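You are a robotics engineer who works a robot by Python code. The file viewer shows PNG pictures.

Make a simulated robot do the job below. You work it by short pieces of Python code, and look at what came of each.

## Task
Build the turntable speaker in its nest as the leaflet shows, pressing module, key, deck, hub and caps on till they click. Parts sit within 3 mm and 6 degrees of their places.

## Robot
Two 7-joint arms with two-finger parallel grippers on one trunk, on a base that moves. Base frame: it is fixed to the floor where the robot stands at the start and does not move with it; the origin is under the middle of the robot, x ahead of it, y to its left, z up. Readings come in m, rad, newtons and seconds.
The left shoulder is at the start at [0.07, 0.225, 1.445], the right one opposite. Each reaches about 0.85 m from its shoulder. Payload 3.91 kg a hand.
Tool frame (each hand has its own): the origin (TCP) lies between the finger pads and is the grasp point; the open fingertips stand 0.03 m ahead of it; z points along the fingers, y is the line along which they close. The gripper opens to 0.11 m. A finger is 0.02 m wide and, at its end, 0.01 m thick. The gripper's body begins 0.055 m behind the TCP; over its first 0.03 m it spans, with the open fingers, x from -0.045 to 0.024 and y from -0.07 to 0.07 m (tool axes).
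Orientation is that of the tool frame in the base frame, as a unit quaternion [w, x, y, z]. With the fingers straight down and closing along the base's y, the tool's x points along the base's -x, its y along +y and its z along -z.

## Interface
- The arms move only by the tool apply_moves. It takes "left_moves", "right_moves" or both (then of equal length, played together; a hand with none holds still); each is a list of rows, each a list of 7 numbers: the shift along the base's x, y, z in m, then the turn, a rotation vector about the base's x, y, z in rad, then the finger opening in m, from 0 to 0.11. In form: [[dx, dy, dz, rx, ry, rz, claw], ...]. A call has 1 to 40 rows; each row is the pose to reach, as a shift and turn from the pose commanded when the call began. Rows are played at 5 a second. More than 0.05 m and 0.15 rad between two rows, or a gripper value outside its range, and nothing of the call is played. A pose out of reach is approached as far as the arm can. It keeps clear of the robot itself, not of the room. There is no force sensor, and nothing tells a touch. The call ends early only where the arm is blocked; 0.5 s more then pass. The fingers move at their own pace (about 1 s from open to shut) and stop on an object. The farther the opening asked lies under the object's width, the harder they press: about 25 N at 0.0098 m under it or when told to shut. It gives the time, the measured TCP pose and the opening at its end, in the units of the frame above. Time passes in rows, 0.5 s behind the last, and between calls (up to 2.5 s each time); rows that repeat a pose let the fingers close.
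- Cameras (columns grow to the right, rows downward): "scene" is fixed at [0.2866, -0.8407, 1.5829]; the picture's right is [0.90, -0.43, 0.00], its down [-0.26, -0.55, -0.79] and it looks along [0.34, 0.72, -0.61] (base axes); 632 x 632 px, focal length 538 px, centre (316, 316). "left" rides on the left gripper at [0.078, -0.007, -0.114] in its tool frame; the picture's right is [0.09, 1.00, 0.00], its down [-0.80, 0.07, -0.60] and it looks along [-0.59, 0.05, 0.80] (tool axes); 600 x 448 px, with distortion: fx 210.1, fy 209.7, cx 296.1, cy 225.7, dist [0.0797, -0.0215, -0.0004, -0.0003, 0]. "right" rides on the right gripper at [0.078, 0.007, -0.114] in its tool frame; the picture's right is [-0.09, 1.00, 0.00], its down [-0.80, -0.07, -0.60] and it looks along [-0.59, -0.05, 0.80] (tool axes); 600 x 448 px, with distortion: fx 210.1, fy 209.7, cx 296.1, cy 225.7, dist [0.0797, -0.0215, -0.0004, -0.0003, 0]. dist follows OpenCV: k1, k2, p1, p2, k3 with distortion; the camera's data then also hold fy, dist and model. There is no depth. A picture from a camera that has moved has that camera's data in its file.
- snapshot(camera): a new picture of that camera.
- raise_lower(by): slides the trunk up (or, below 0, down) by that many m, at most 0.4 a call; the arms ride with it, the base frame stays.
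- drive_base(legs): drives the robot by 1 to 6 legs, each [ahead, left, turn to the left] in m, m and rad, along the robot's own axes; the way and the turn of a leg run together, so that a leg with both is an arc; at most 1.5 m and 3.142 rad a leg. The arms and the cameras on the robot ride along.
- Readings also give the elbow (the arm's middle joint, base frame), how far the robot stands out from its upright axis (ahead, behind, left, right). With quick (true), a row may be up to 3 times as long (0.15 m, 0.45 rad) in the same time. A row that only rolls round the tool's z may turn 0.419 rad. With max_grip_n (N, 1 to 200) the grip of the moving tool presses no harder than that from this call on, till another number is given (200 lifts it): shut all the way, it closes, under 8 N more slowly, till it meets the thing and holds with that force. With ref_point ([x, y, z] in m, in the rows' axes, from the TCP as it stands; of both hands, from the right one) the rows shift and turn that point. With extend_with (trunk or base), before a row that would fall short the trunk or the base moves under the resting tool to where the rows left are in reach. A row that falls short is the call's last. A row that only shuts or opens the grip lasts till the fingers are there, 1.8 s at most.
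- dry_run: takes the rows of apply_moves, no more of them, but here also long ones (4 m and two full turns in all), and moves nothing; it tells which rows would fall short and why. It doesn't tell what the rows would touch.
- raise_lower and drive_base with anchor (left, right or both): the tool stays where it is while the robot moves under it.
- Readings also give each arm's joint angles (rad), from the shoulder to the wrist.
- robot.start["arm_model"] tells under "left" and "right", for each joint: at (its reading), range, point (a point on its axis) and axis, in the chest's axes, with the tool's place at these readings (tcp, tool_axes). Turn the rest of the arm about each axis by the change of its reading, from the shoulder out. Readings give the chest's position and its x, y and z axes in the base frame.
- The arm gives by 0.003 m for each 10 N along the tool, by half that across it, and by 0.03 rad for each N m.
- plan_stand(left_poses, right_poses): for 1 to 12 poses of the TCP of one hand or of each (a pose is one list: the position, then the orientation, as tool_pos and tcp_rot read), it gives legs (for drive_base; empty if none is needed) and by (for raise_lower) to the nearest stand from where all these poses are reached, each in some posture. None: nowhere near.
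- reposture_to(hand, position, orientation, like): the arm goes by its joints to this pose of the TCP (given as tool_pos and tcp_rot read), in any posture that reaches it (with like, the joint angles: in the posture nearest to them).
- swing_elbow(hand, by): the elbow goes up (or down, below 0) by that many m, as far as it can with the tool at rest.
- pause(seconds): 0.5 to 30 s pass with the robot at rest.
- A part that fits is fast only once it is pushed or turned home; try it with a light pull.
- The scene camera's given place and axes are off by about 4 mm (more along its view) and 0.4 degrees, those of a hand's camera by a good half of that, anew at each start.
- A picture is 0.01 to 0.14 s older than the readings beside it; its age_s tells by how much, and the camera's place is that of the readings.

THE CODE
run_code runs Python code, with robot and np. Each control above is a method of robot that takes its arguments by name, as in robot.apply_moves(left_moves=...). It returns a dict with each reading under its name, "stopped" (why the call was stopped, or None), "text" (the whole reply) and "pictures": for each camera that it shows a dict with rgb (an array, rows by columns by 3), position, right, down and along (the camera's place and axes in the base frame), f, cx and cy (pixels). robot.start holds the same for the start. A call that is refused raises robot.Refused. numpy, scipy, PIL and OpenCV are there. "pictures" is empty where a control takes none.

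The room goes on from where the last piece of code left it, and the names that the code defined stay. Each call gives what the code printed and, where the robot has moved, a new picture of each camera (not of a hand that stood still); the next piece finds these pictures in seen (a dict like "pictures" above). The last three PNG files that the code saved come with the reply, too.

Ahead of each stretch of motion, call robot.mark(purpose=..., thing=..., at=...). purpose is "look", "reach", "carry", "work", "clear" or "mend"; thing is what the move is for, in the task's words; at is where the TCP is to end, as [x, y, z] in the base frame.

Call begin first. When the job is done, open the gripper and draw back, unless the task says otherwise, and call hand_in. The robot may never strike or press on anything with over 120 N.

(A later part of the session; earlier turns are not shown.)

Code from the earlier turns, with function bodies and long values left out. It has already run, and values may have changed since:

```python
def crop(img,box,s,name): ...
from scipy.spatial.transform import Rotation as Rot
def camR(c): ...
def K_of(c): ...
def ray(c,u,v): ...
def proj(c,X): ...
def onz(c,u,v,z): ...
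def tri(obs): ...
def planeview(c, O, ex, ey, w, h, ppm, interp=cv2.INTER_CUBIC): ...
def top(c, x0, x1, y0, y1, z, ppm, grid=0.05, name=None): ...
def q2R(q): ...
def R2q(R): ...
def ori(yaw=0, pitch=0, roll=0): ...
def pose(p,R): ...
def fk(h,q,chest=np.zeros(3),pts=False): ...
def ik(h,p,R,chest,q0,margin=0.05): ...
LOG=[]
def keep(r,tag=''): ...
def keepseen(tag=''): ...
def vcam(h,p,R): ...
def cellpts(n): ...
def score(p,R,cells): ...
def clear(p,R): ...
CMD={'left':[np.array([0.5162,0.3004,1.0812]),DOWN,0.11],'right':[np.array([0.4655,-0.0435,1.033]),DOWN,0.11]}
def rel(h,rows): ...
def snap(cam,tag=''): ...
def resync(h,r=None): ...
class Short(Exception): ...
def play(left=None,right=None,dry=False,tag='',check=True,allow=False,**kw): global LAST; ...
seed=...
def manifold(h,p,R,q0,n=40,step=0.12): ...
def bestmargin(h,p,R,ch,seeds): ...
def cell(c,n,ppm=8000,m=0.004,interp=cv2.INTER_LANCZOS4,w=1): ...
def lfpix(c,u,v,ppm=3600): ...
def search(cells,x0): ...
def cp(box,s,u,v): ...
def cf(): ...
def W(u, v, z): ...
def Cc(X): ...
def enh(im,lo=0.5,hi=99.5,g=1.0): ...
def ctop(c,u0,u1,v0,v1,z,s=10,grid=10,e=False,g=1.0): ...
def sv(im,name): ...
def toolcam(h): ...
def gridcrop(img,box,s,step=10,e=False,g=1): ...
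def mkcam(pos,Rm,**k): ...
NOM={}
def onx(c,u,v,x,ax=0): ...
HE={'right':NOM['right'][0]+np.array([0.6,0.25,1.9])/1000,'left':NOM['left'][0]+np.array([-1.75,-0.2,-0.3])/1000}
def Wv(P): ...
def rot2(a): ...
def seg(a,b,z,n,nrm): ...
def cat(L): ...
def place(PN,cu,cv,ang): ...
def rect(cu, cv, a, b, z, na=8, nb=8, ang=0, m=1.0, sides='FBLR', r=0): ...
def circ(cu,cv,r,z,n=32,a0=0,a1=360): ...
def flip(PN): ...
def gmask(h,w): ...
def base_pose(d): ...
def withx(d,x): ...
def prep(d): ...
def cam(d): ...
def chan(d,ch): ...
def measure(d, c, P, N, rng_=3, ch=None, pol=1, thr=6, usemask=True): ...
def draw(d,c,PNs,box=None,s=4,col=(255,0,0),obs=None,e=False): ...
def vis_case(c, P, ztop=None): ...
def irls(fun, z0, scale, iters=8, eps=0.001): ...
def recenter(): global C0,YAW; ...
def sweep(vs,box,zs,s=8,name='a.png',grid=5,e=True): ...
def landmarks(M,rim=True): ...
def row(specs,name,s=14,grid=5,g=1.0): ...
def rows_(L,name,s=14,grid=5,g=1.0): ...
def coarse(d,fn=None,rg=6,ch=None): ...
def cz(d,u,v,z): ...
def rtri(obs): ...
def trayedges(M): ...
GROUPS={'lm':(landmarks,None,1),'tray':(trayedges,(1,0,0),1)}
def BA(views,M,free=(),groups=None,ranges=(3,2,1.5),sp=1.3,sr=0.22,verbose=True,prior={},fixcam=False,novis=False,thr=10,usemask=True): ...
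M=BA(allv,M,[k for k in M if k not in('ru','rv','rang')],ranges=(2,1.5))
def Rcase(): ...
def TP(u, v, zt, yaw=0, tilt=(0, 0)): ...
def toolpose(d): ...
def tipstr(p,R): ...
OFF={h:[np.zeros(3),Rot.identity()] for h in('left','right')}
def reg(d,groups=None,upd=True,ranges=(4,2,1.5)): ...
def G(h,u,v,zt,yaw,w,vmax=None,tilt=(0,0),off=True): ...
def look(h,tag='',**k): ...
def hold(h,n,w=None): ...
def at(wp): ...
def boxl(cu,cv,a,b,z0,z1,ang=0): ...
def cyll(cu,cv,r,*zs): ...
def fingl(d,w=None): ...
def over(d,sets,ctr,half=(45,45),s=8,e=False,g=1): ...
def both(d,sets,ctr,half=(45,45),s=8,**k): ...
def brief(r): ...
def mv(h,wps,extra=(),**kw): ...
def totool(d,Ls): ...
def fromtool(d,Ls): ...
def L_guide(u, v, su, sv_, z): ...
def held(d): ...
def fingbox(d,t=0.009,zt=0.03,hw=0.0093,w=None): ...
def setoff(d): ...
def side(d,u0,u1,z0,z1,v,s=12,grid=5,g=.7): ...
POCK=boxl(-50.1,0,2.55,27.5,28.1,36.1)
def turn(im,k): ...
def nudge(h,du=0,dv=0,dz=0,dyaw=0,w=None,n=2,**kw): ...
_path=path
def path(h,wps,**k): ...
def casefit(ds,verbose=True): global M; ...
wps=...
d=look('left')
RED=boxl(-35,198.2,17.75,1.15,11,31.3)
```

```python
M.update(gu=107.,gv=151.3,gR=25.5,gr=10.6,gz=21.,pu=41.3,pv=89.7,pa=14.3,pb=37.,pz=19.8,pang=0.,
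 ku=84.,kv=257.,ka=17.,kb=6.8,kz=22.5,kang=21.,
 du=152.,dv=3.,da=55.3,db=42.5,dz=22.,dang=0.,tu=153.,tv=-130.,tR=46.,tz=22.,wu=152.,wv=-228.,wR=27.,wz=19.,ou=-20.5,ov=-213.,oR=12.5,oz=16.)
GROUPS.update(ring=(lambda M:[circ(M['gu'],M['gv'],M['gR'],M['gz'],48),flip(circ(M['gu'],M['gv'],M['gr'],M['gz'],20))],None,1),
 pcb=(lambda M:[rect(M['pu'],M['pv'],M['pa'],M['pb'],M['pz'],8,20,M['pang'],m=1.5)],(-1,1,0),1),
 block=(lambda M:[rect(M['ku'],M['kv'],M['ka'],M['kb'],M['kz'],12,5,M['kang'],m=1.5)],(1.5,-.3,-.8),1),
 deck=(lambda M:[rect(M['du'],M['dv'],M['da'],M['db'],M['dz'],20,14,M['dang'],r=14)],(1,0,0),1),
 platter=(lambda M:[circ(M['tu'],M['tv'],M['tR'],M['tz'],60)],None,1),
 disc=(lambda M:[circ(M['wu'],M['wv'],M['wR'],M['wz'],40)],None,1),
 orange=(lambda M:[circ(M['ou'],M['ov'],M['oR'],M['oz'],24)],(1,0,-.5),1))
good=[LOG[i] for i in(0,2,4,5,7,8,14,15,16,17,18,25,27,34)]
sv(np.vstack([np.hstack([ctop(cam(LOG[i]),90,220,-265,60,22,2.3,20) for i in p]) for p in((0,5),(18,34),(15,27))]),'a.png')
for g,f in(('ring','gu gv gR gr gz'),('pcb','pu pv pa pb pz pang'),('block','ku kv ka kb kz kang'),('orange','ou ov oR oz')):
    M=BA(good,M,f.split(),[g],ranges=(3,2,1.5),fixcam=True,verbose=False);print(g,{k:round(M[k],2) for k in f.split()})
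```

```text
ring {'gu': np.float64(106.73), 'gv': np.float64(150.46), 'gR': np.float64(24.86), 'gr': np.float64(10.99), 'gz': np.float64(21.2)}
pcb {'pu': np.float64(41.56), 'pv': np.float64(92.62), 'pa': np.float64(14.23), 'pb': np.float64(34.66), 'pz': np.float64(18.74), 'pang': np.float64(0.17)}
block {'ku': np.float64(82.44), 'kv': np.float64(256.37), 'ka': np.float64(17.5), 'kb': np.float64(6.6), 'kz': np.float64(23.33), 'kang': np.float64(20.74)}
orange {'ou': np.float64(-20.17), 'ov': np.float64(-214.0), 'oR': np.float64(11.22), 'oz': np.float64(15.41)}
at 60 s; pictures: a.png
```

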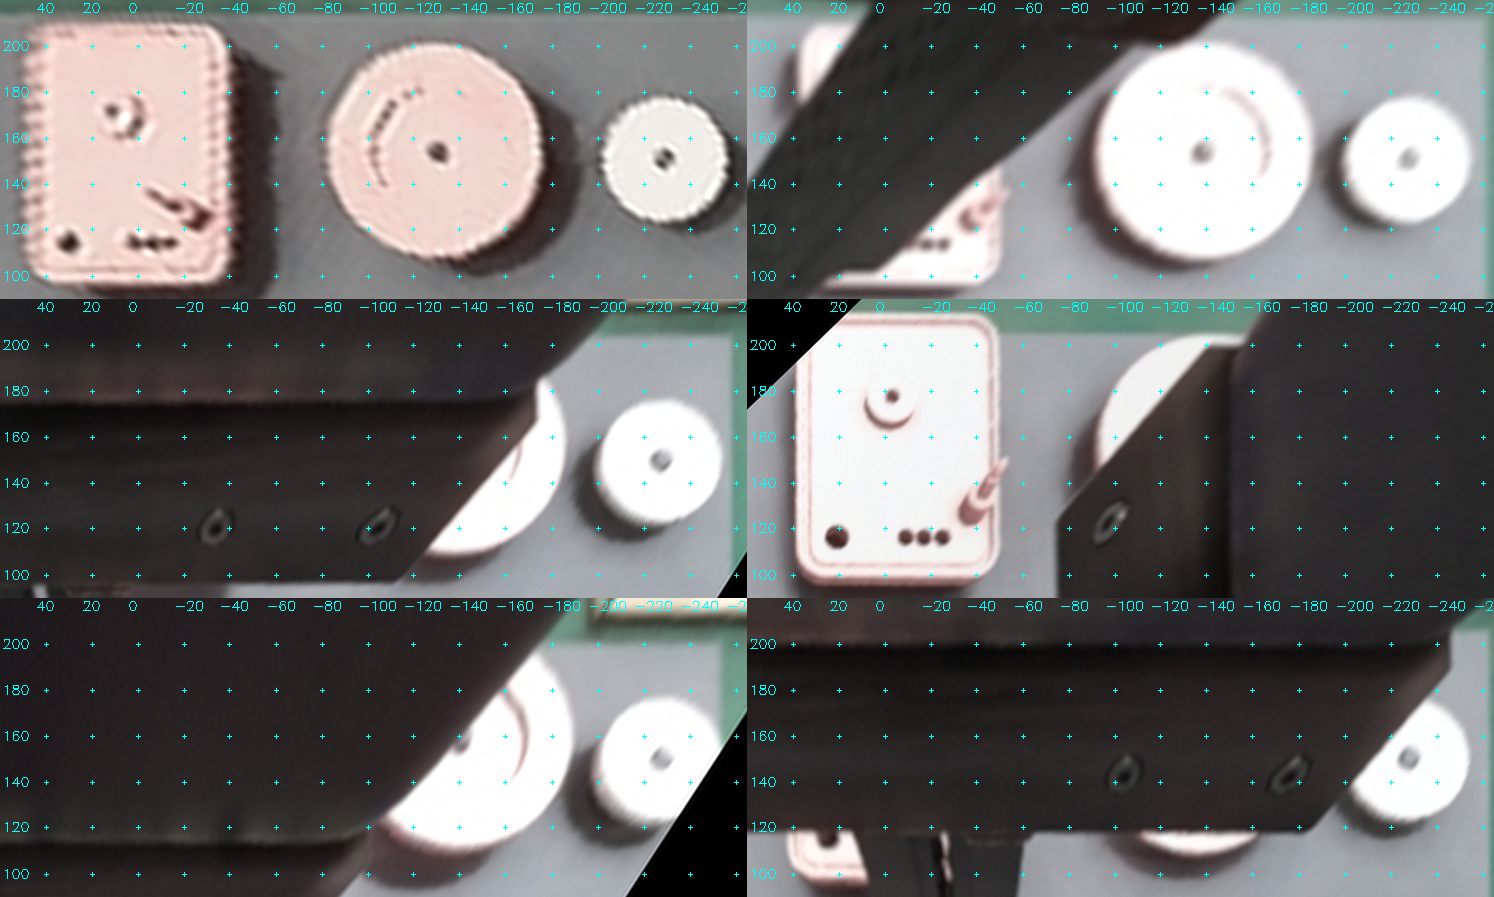

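```python
M.update(du=152.5,dv=0.,dz=26.,tu=153.,tv=-134.5,tz=25.,tR=46.5,wu=150.5,wv=-228.5,wz=22.)
for g,f in(('deck','du dv da db dz dang'),('platter','tu tv tR tz'),('disc','wu wv wR wz')):
    M=BA(good,M,f.split(),[g],ranges=(3,2,1.5),fixcam=True,verbose=False)
keys=[k for k in M if k not in('ru','rv','rang')]
Mold=dict(M)
M=BA(good,M,keys,ranges=(1.5,1.5),prior={'zr':(45.95,0.02),'ra':(55.39,0.05)})
MEANOFF={'left':np.array([-0.8,-0.6,-1.6]),'right':np.array([1.2,2.5,-2.7])}
def look(h,tag='',groups=None,upd=True,ranges=(3,2,1.5)):
    d=snap(h,tag);d['i']=len(LOG)-1;d['cmd']=list(CMD[h]);prep(d);seed(d);return reg(d,groups,upd,ranges)
def seed(d):
    h=d['cam'];p,R=d['cmd'][:2];Rt=d['base'][1].T@NOM[h][1]
    pred=p+R.apply([0,0,.03])+Rcase().apply(MEANOFF[h])/1000+Rt@(HE[h]-[0,0,.03])
    d['x0']=np.r_[0.6*(pred-d['base'][0])*1000,0,0,0];d['x']=d['x0'].copy()
d=LOG[43];seed(d);reg(d,ranges=(5,3,2,1.5))
sv(draw(d,cam(d),[x for g in GROUPS.values() for x in g[0](M)],None,2.5),'a.png')
```

```text
0 scene [ 3.59  3.08 -3.83  0.35 -0.15  0.05] n 745 inl 716 med 0.10
2 left [-1.7  -0.09  0.55 -0.11  0.09 -0.09] n 489 inl 438 med 0.10
4 right [ 0.68  1.   -0.14 -0.24  0.06 -0.09] n 520 inl 499 med 0.09
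5 left [-1.99  0.96  1.05 -0.08  0.09  0.02] n 689 inl 659 med 0.12
7 right [-0.8   0.88 -0.73 -0.27 -0.    0.02] n 348 inl 331 med 0.12
8 left [-0.66 -0.23  0.77 -0.17  0.01 -0.08] n 320 inl 305 med 0.14
14 right [ 1.03 -0.91 -0.03 -0.02 -0.23  0.01] n 410 inl 391 med 0.09
15 left [-1.65 -0.15  0.98 -0.15 -0.09  0.05] n 335 inl 318 med 0.13
16 right [-1.29  1.49  0.49 -0.28  0.19 -0.13] n 253 inl 242 med 0.16
17 left [-2.5  -0.58 -0.57 -0.07 -0.05  0.03] n 305 inl 287 med 0.12
18 left [-3.48  0.22  2.06 -0.19 -0.13 -0.03] n 335 inl 309 med 0.12
25 left [ 0.56 -0.11 -1.83 -0.24  0.07  0.02] n 325 inl 281 med 0.15
27 left [-0.67 -0.42 -1.27 -0.01  0.08  0.02] n 358 inl 318 med 0.14
34 left [ 0.17  0.23 -2.45 -0.23  0.15 -0.1 ] n 357 inl 332 med 0.13
zt=10.62(0.12) lu=-90.44(0.08) lv=0.06(0.10) la=8.01(0.02) lb=99.49(0.12) zn=17.76(0.11) nf=61.23(0.08) nw=4.91(0.03) nl=21.70(0.07) ns=48.40(0.07) nsl=29.61(0.08) nu=0.06(0.07) nv=-0.03(0.04) ra=55.37(0.04) rb=42.50(0.05) zr=45.95(0.02) rt=2.66(0.05) nang=0.00(0.04) zs=23.88(0.12) tf=-103.85(0.09) tb=222.72(0.32) tl=277.98(0.29) tr=-277.91(0.29) ze=9.41(0.13) gu=106.98(0.19) gv=150.56(0.21) gR=24.90(0.07) gr=10.98(0.10) gz=21.07(0.16) pu=41.56(0.13) pv=92.62(0.13) pa=14.25(0.06) pb=34.70(0.12) pz=18.74(0.18) pang=0.10(0.16) ku=82.50(0.27) kv=256.42(0.32) ka=17.53(0.17) kb=6.58(0.09) kz=23.52(0.20) kang=20.72(0.52) du=149.13(0.24) dv=-2.73(0.15) da=55.44(0.17) db=42.55(0.11) dz=27.91(0.16) dang=0.00(0.15) tu=151.09(0.26) tv=-134.33(0.26) tR=45.51(0.09) tz=27.14(0.18) wu=150.78(0.30) wv=-228.62(0.34) wR=26.06(0.09) wz=21.31(0.20) ou=-20.07(0.18) ov=-214.11(0.23) oR=11.25(0.06) oz=15.54(0.19)
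43 left [ 0.86  0.2  -2.45 -0.03  0.29 -0.02] n 140 inl 118 med 0.18
  true tip [-36.33 201.89  37.06] yaw -90.19 tilt(u,v) 0.52 -0.05 sd [0.31 0.34 0.21]
  cmd  tip [-34.23 201.78  37.35] yaw -90.06 tilt(u,v) 0.11 -0.60 w 47.1
at 60 s; pictures: a.png
```

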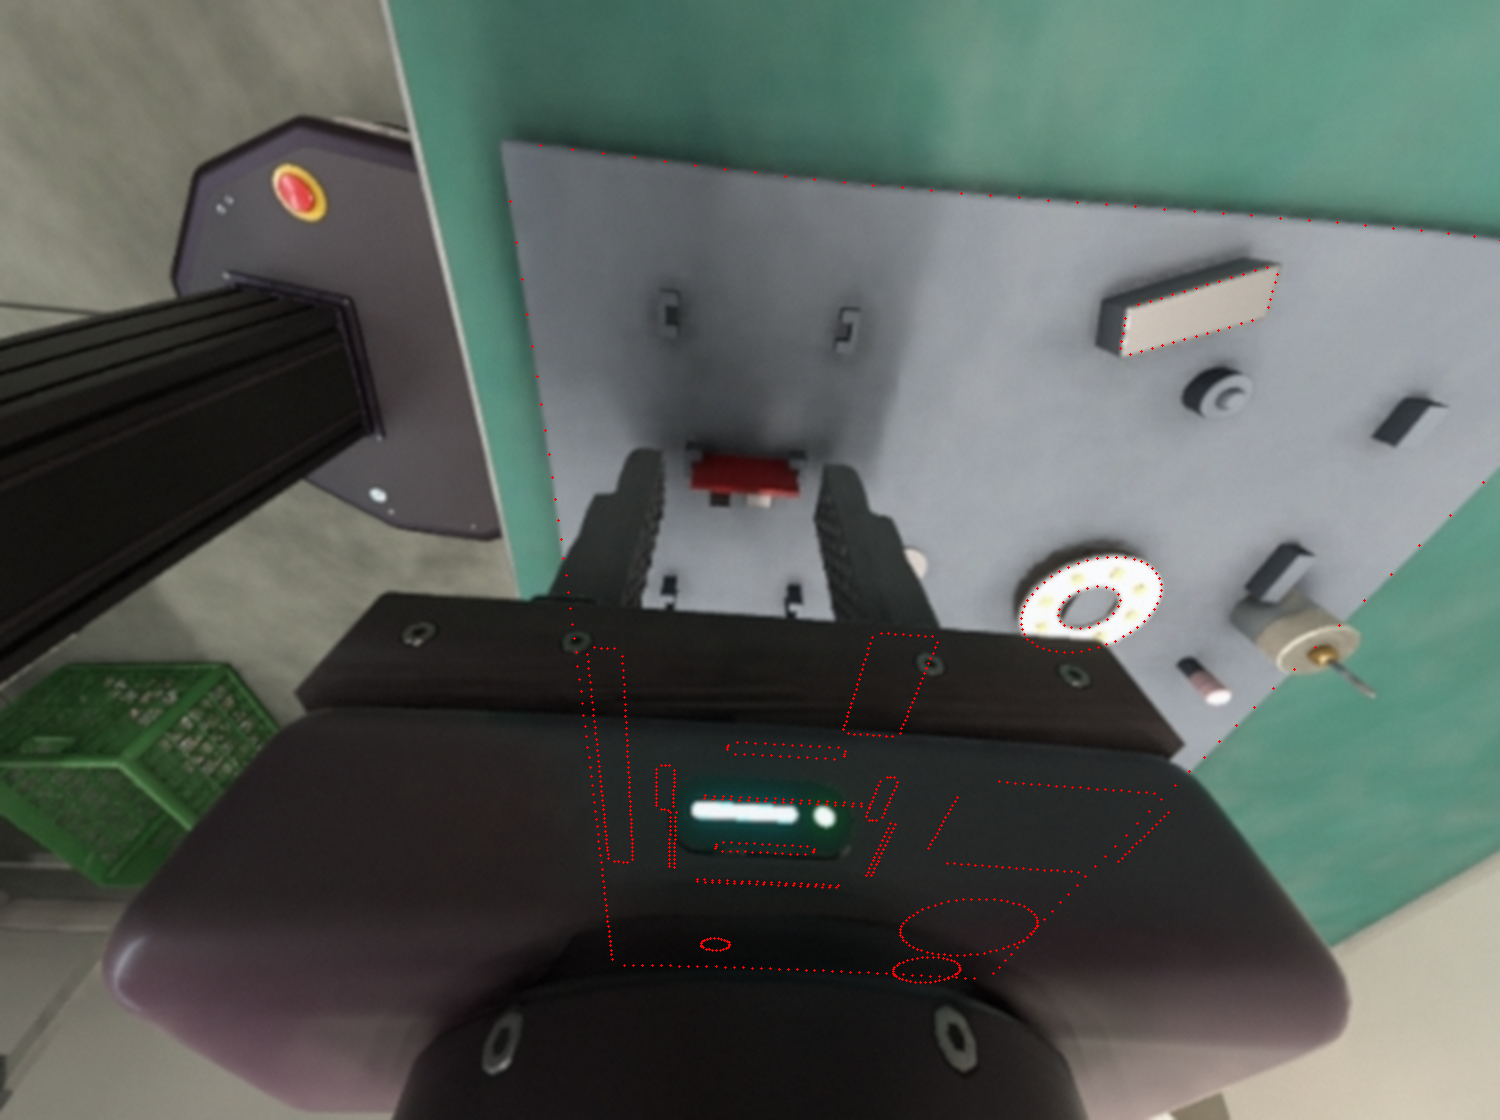

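```python
for i in(32,33): reg(LOG[i],upd=False,ranges=(2,1.5))
setoff(LOG[43])
sv(both(d,[RED,fingl(d)],(-35,198,25),(45,40),8,e=True,g=.8),'a.png')
rows_([[(x,(-58,-12,186,208),z) for x in(d,LOG[8],LOG[25],LOG[32])] for z in(31.3,)],'b.png',16,g=.8)
rows_([[(x,(-60,-10,186,208),z) for x in(d,LOG[8],LOG[25],LOG[32])] for z in(18.5,)],'c.png',16,g=.8)
```

```text
32 left [-0.74  0.39 -1.18 -0.05  0.12 -0.03] n 189 inl 152 med 0.17
  true tip [-35.21 242.12  32.01] yaw 0.01 tilt(u,v) -0.33 -0.02 sd [0.27 0.42 0.22]
  cmd  tip [-34.23 201.78  37.35] yaw -90.06 tilt(u,v) 0.11 -0.60 w 13.9
33 left [ 0.2  -1.02 -1.56 -0.11  0.05  0.03] n 153 inl 126 med 0.13
  true tip [-35.74 244.07  19.88] yaw 0.00 tilt(u,v) 0.35 -0.07 sd [0.25 0.44 0.23]
  cmd  tip [-34.23 201.78  37.35] yaw -90.06 tilt(u,v) 0.11 -0.60 w 2.9
left off [-2.1   0.1  -0.29] [ 0.35  0.59 -0.12]
at 60 s; pictures: a.png, b.png, c.png
```

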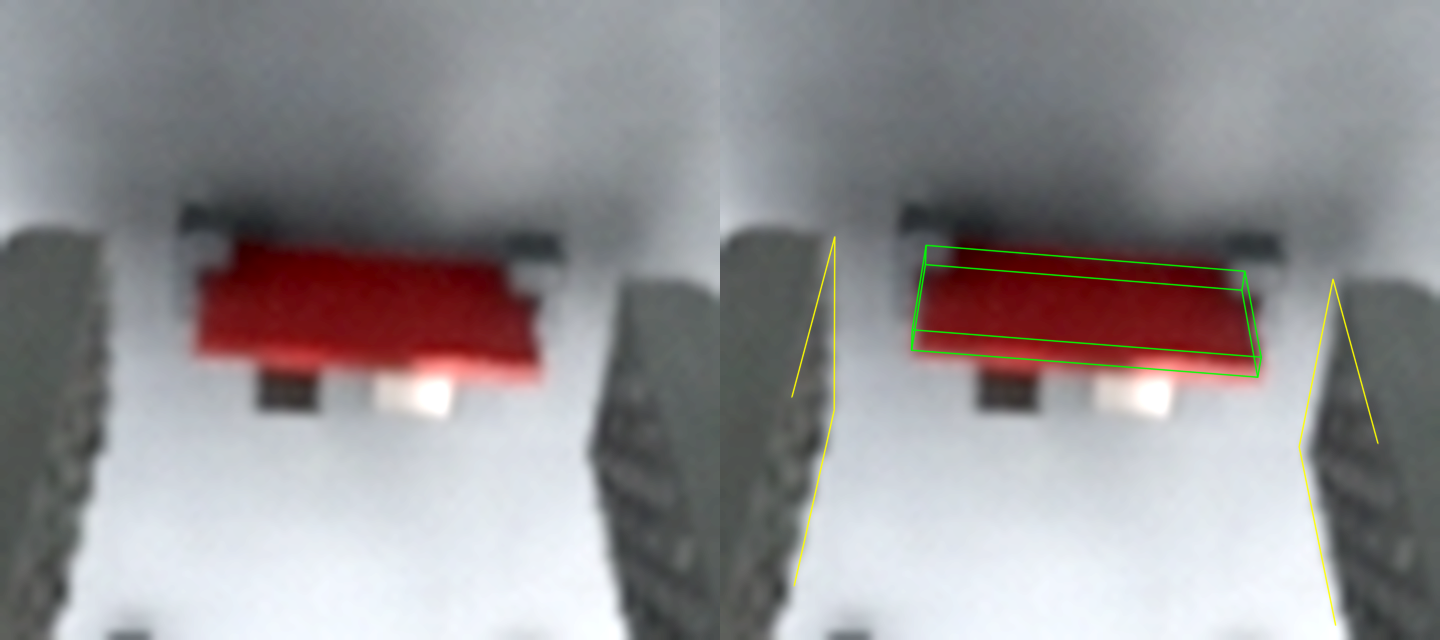

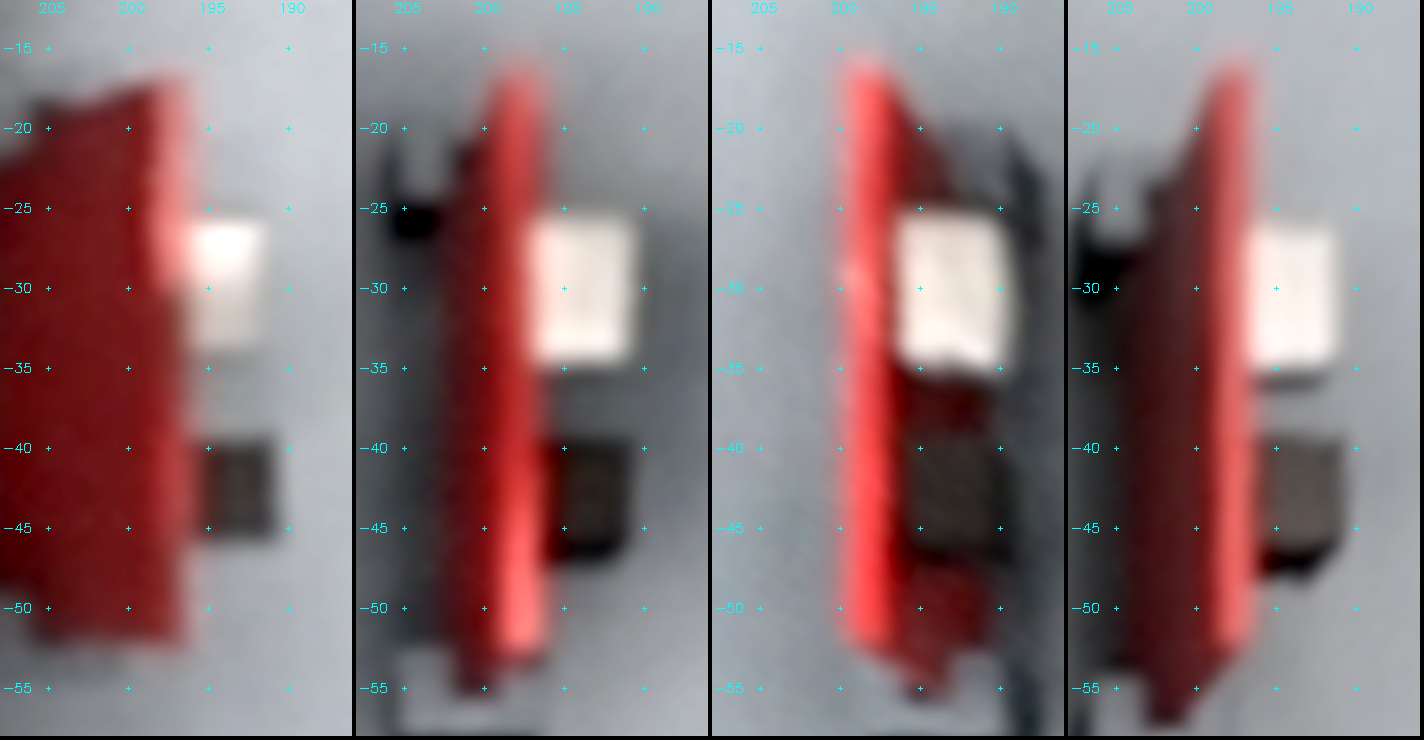

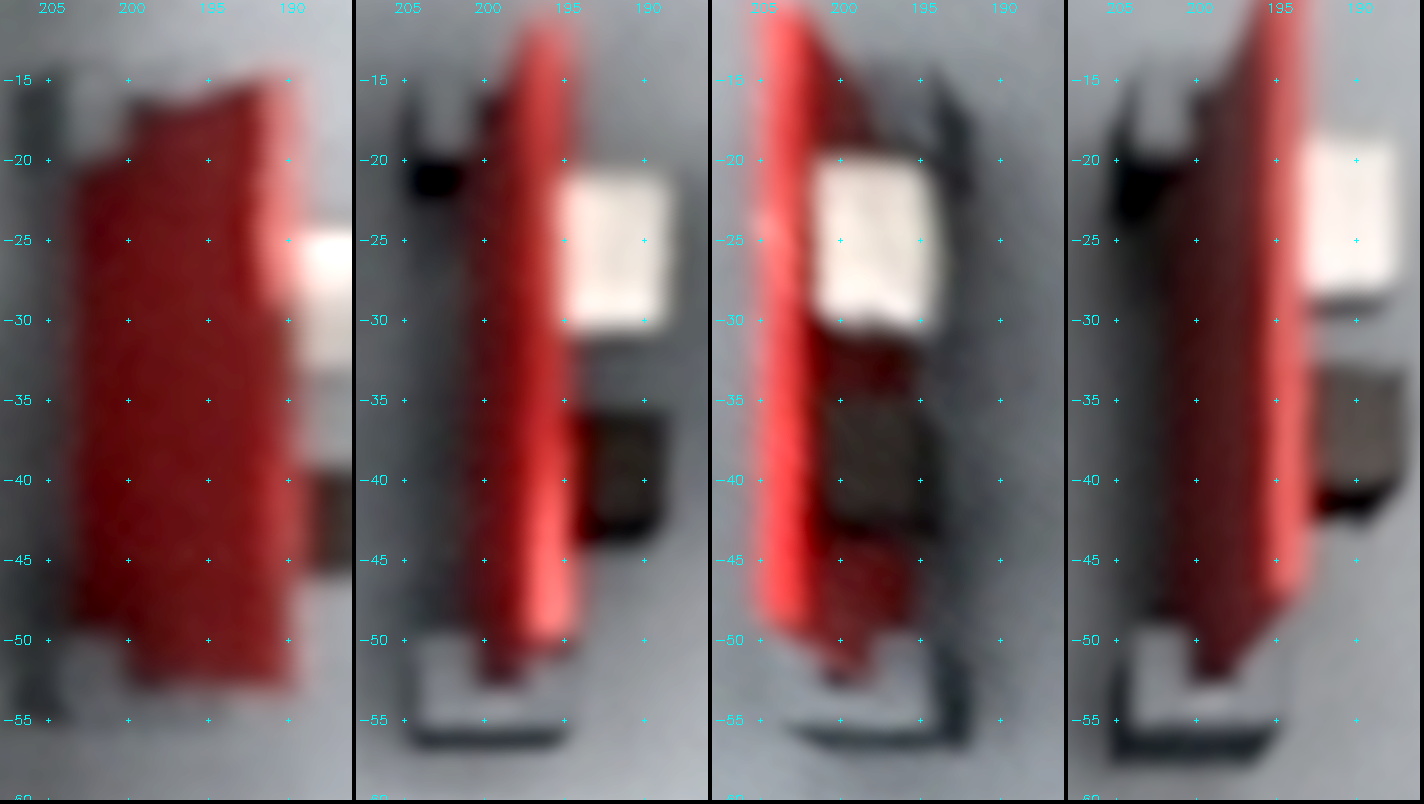

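```python
wp=G('left',-34.8,202,27.6,-90,43,6)
robot.mark(purpose="reach",thing="red port board",at=at(wp))
mv('left',[wp],extra=[0],blend=0.3,max_grip_n=12)
dg=look('left')
def shear(Ls,du,dv,z0,z1):
    out=[]
    for X in Ls:
        c=Cc(X);t=(z1-c[:,2])/(z1-z0);out.append(Wv(c+np.c_[du*t,dv*t,0*t]))
    return out
RED=shear(boxl(-34.8,197.9,17.75,.95,10.3,32.3),0,0.7,10.3,32.3)
sv(both(dg,[RED,fingl(dg)],(-35,198,25),(45,40),8,e=True,g=.8),'a.png')
```

```text
4 rows t=63.1 stopped=None
 left err mm [-2.7 -1.   0.5] deg [0.2 0.4 0. ] w 35.3 q [ 1.29  0.86 -1.95  1.77 -1.01 -0.29  0.96]
 right err mm [0.8 1.5 0.6] deg [ 0.1  0.2 -0.5] w 109.9 q [ 0.16  0.06 -0.31  1.56  0.72 -1.74 -0.68]
44 left [ 0.2  -0.63 -1.07 -0.05  0.24  0.07] n 128 inl 109 med 0.18
  true tip [-35.   201.75  26.51] yaw -90.10 tilt(u,v) -0.22 0.16 sd [0.31 0.31 0.19]
  cmd  tip [-32.7  201.9   27.89] yaw -89.88 tilt(u,v) -0.41 -0.55 w 35.3
at 63 s; pictures: scene, left, a.png
```

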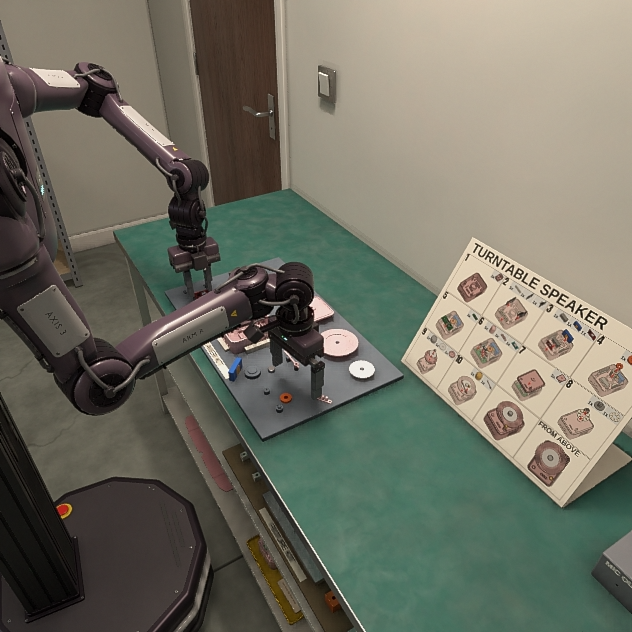

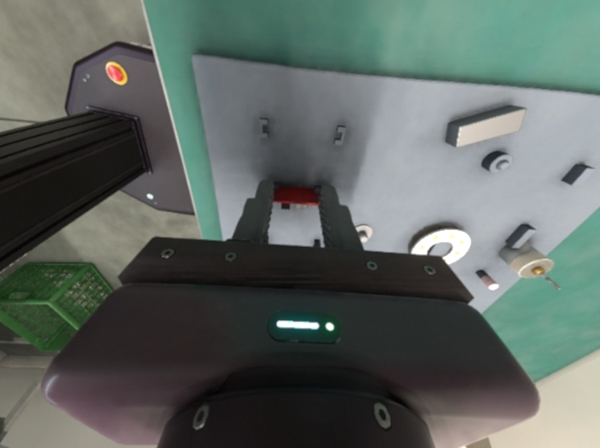

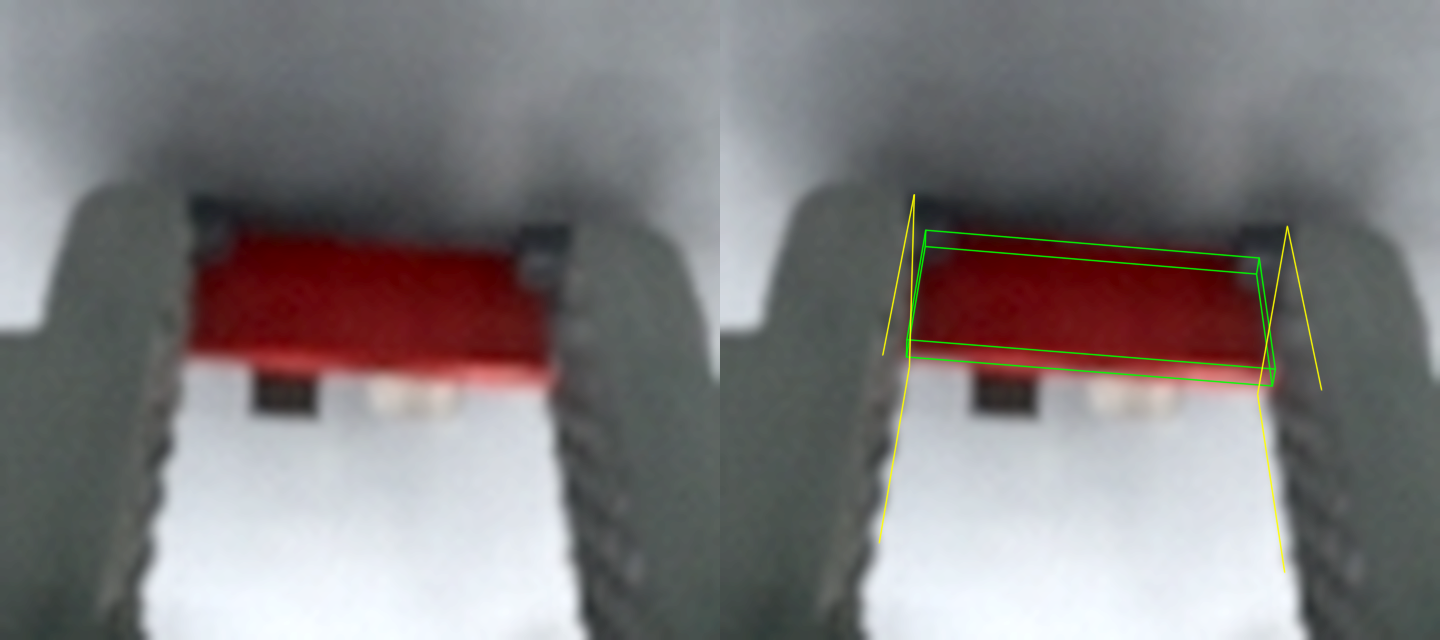

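```python
HELD=totool(dg,shear(boxl(-34.9,197.7,17.75,.95,10.3,32.3,0.8),0,1.0,10.3,32.3))
OFF['left'][0]=Rcase().apply([-1.0,0,-1.4])/1000
wps=[G('left',-36,201.8,42,-90,0,10),G('left',-36,185,68,-102,0,25),G('left',-37,20,72,-174,0,35),G('left',-38.5,0,66,-180,0,15),G('left',-39,0,50.5,-180,0,9)]
robot.mark(purpose="carry",thing="red port board",at=at(wps[-1]))
mv('left',wps,blend=0.45)
d=look('left');m=casefit([d])
def UG(z=28.1): return [Wv([[-45.7,s*15.5,z],[-45.7,s*18.5,z],[-42.3,s*18.5,z],[-42.3,s*15.5,z]]) for s in(-1,1)]
sv(both(d,[held(d),UG()],(-44,0,38),(40,35),9,e=True,g=.7),'a.png')
```

```text
18 rows t=67.7 stopped=None
 left err mm [-0.9  0.2 -0.1] deg [0.2 0.  0. ] w 35.3 q [ 1.44  0.21 -2.06  1.57 -1.05 -0.14 -0.11]
 right err mm [ 0.1  2.  -0.3] deg [ 0.2  0.3 -0.5] w 109.9 q [ 0.16  0.06 -0.3   1.56  0.72 -1.74 -0.68]
45 left [-0.42  0.96 -2.26 -0.17  0.21  0.15] n 256 inl 211 med 0.18
  true tip [-38.76   0.46  50.26] yaw -179.77 tilt(u,v) -0.15 -0.44 sd [0.23 0.2  0.16]
  cmd  tip [-38.   -0.   51.9] yaw -179.77 tilt(u,v) -0.19 -0.70 w 35.3
case at -0.57 -0.48 -0.06 deg
held centre [-42.72   0.06  44.73] min [-44.63 -17.71  33.71] max [-40.82  17.82  55.74]
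at 68 s; pictures: scene, left, a.png
```

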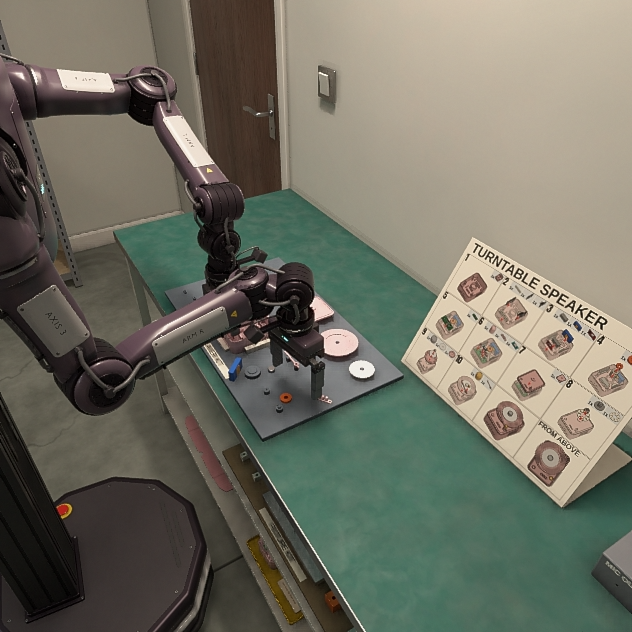

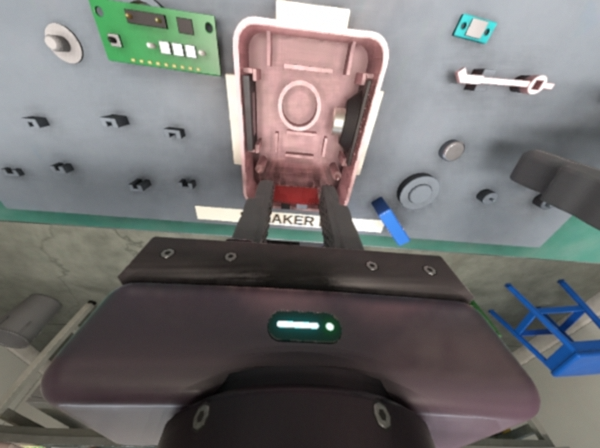

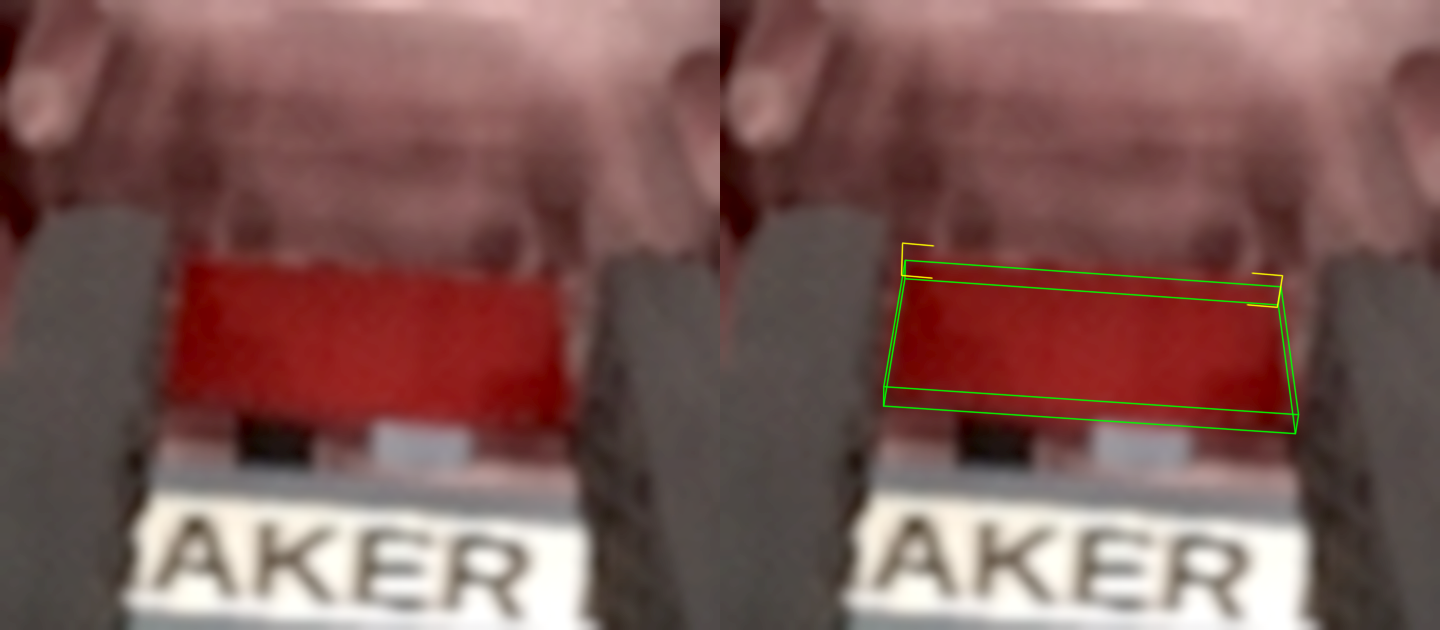

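```python
M.update(ru=-0.5,rv=-0.35,rang=0.)
PF={}
def partR(yaw,tilt=(0,0)): return Rcase()*Rot.from_rotvec(np.radians([tilt[0],tilt[1],0]))*Rot.from_euler('z',yaw,degrees=True)
def setheld(d,u,v,z,yaw=0,tilt=(0,0),geom=None):
    global HELD
    p,R=toolpose(d);PF[d['cam']]=(R.inv().apply(W(u,v,z)-p),R.inv()*partR(yaw,tilt))
    if geom is not None: HELD=totool(d,geom)
def partpose(d,pr=True):
    p,R=toolpose(d);o,Rp=PF[d['cam']];X=Cc(p+R.apply(o));Rl=Rcase().inv()*R*Rp;z=Rl.apply([0,0,1]);x=Rl.apply([1,0,0])
    out=(X,np.degrees(np.arctan2(x[1],x[0])),np.degrees([-z[1],z[0]]))
    if pr: print('  part at %s yaw %.2f tilt %s'%(np.round(out[0],2),out[1],np.round(out[2],2)))
    return out
def GP(h,u,v,z,yaw,w,vmax=None,tilt=(0,0)):
    o,Rp=PF[h];R=partR(yaw,tilt)*Rp.inv();p=W(u,v,z)-R.apply(o)
    tip=p+R.apply([0,0,.03])-OFF[h][0];R=OFF[h][1].inv()*R
    return (tip-R.apply([0,0,.03]),R,w/1000)+((vmax/1000,) if vmax else ())
setheld(dg,-34.9,198.7,10.3,0.7,tilt=(2.6,0))
partpose(d)
wps=[GP('left',-44.5,-0.35,31.5,-90,0,2.5)]
robot.mark(purpose="carry",thing="red port board",at=at(wps[-1]))
mv('left',wps,blend=0.2)
d=look('left');casefit([d]);partpose(d)
def shiftL(Ls,du,dv): return [X+Rcase().apply([du,dv,0])/1000 for X in Ls]
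sv(both(d,[held(d),shiftL(UG(),M['ru'],M['rv'])],(-44,0,38),(40,35),9,e=True,g=.7),'a.png')
```

```text
part at [-42.05   0.06  33.74] yaw -89.19 tilt [-0.01 -3.49]
2 rows t=68.6 stopped=None
 left err mm [-0.1  0.7  1.6] deg [0.1 0.2 0. ] w 35.3 q [ 1.43  0.2  -2.05  1.52 -1.07 -0.07 -0.16]
 right err mm [ 0.1  2.1 -0.3] deg [ 0.2  0.3 -0.5] w 109.9 q [ 0.16  0.06 -0.3   1.56  0.72 -1.74 -0.68]
46 left [ 0.25 -0.3  -2.4   0.06 -0.05 -0.05] n 246 inl 222 med 0.15
  true tip [-40.02  -0.12  47.87] yaw 179.07 tilt(u,v) 0.41 2.48 sd [0.19 0.16 0.15]
  cmd  tip [-39.95  -0.75  49.19] yaw 179.20 tilt(u,v) 0.15 2.55 w 35.3
case at -0.61 -0.45 0.03 deg
  part at [-43.8   -0.15  31.75] yaw -90.17 tilt [ 0.25 -0.37]
held centre [-43.87  -0.19  42.76] min [-44.91 -17.99  31.62] max [-42.83  17.6   53.9 ]
at 69 s; pictures: scene, left, a.png
```

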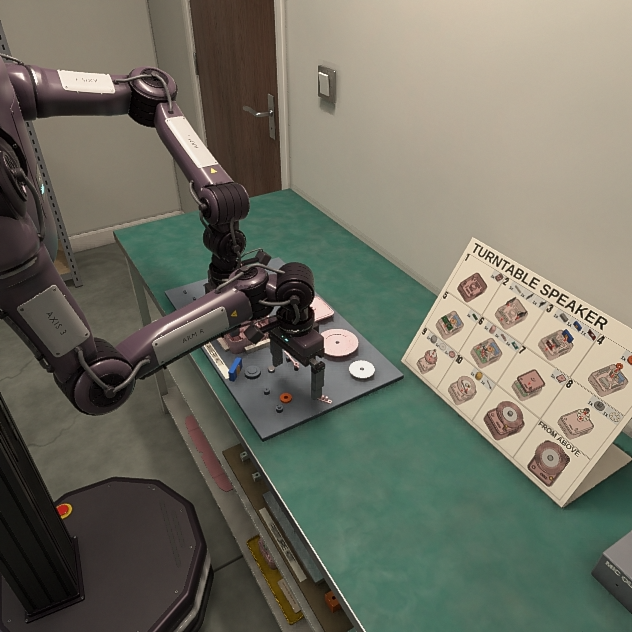

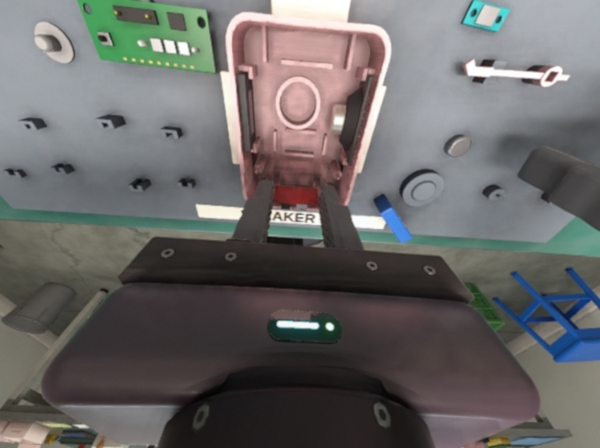

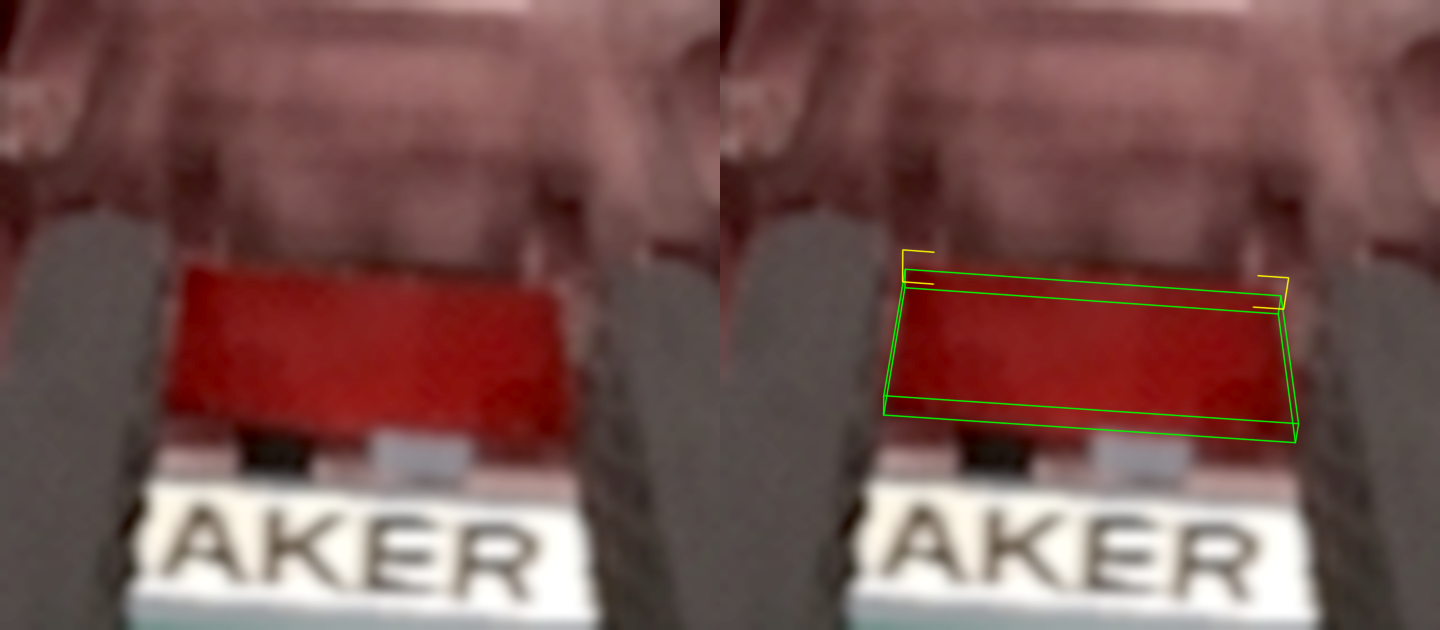

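```python
M.update(ru=-0.55,rv=-0.4)
def rowsP(h,L,**k): return [list(GP(h,*a,**k)) for a in L]
rows=rowsP('left',[(-44.55,-0.4,z,-90,0) for z in(30.5,28.5,26,23.5,21.4)])
robot.mark(purpose="carry",thing="red port board",at=at(rows[-1]))
play(left=rows)
d=look('left');partpose(d)
sv(both(d,[held(d),shiftL(UG(),M['ru'],M['rv'])],(-44,0,30),(40,35),9,e=True,g=.7),'a.png')
```

```text
5 rows t=69.8 stopped=None
 left err mm [-1.7 -0.4 -0.4] deg [-0.  -0.  -0.2] w 35.3 q [ 1.41  0.19 -2.06  1.5  -1.04 -0.07 -0.18]
 right err mm [ 0.1  2.  -0.3] deg [ 0.2  0.3 -0.5] w 109.9 q [ 0.16  0.06 -0.3   1.56  0.72 -1.74 -0.68]
47 left [-1.22  1.07 -1.43 -0.02 -0.02  0.  ] n 233 inl 211 med 0.14
  true tip [-41.51  -0.73  37.07] yaw 179.13 tilt(u,v) 0.04 2.87 sd [0.17 0.16 0.14]
  cmd  tip [-40.7   -0.97  38.77] yaw 179.33 tilt(u,v) -0.07 2.89 w 35.3
  part at [-45.32  -0.82  21.02] yaw -90.07 tilt [-0.16  0.06]
held centre [-45.3   -0.79  32.03] min [-46.27 -18.57  20.94] max [-44.33  16.99  43.12]
at 70 s; pictures: scene, left, a.png
```

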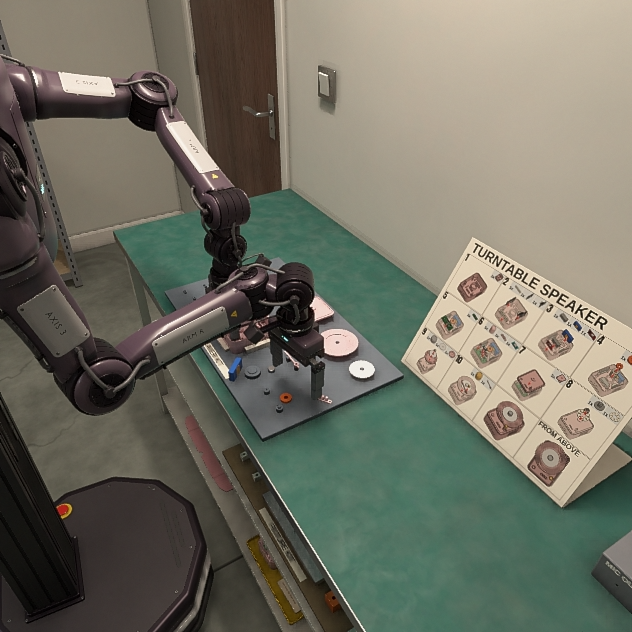

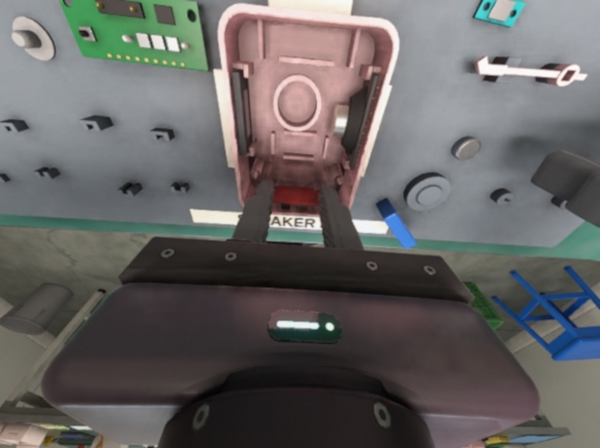

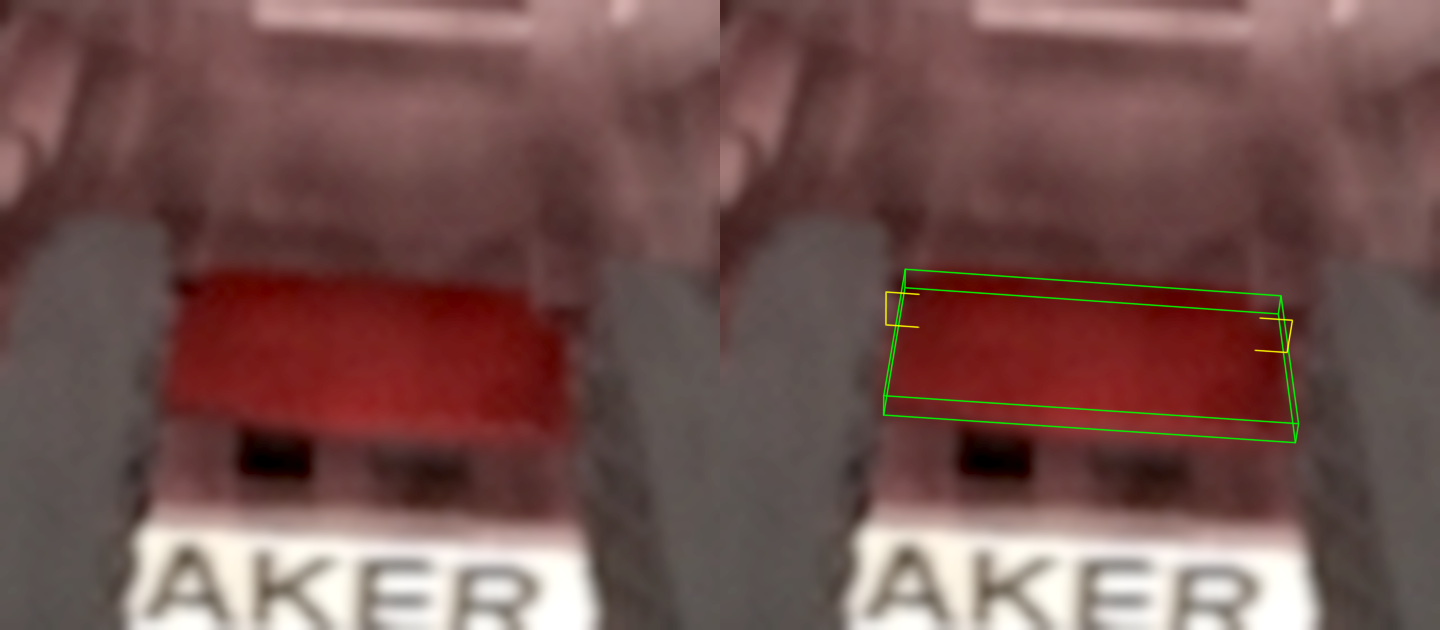

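```python
robot.mark(purpose="clear",thing="red port board",at=at(CMD['left']))
play(left=hold('left',1,40))
d=look('left',upd=False)
sv(both(d,[boxl(-44.55,-.4,.95,17.75,14.3,36.3),shiftL(UG(),M['ru'],M['rv'])],(-44,0,30),(40,35),9,e=True,g=.7),'a.png')
rows_([[(LOG[i],(-105,-35,-125,-60),38) for i in(7,14,16)],[(LOG[i],(-105,-35,-125,-60),38) for i in(45,18,4)]],'b.png',7,grid=10)
```

```text
1 rows t=71.4 stopped=None
 left err mm [-1.2 -0.1 -0.5] deg [ 0.1  0.1 -0.1] w 39.9 q [ 1.41  0.19 -2.06  1.49 -1.05 -0.07 -0.18]
 right err mm [ 0.1  2.  -0.3] deg [ 0.2  0.3 -0.5] w 109.9 q [ 0.16  0.06 -0.3   1.56  0.72 -1.74 -0.68]
48 left [-0.37 -0.69 -1.72 -0.01  0.08  0.  ] n 222 inl 198 med 0.11
  true tip [-41.02  -0.48  36.99] yaw 179.13 tilt(u,v) 0.11 3.02 sd [0.17 0.16 0.14]
  cmd  tip [-40.7   -0.97  38.77] yaw 179.33 tilt(u,v) -0.07 2.89 w 39.9
at 71 s; pictures: scene, left, a.png, b.png
```

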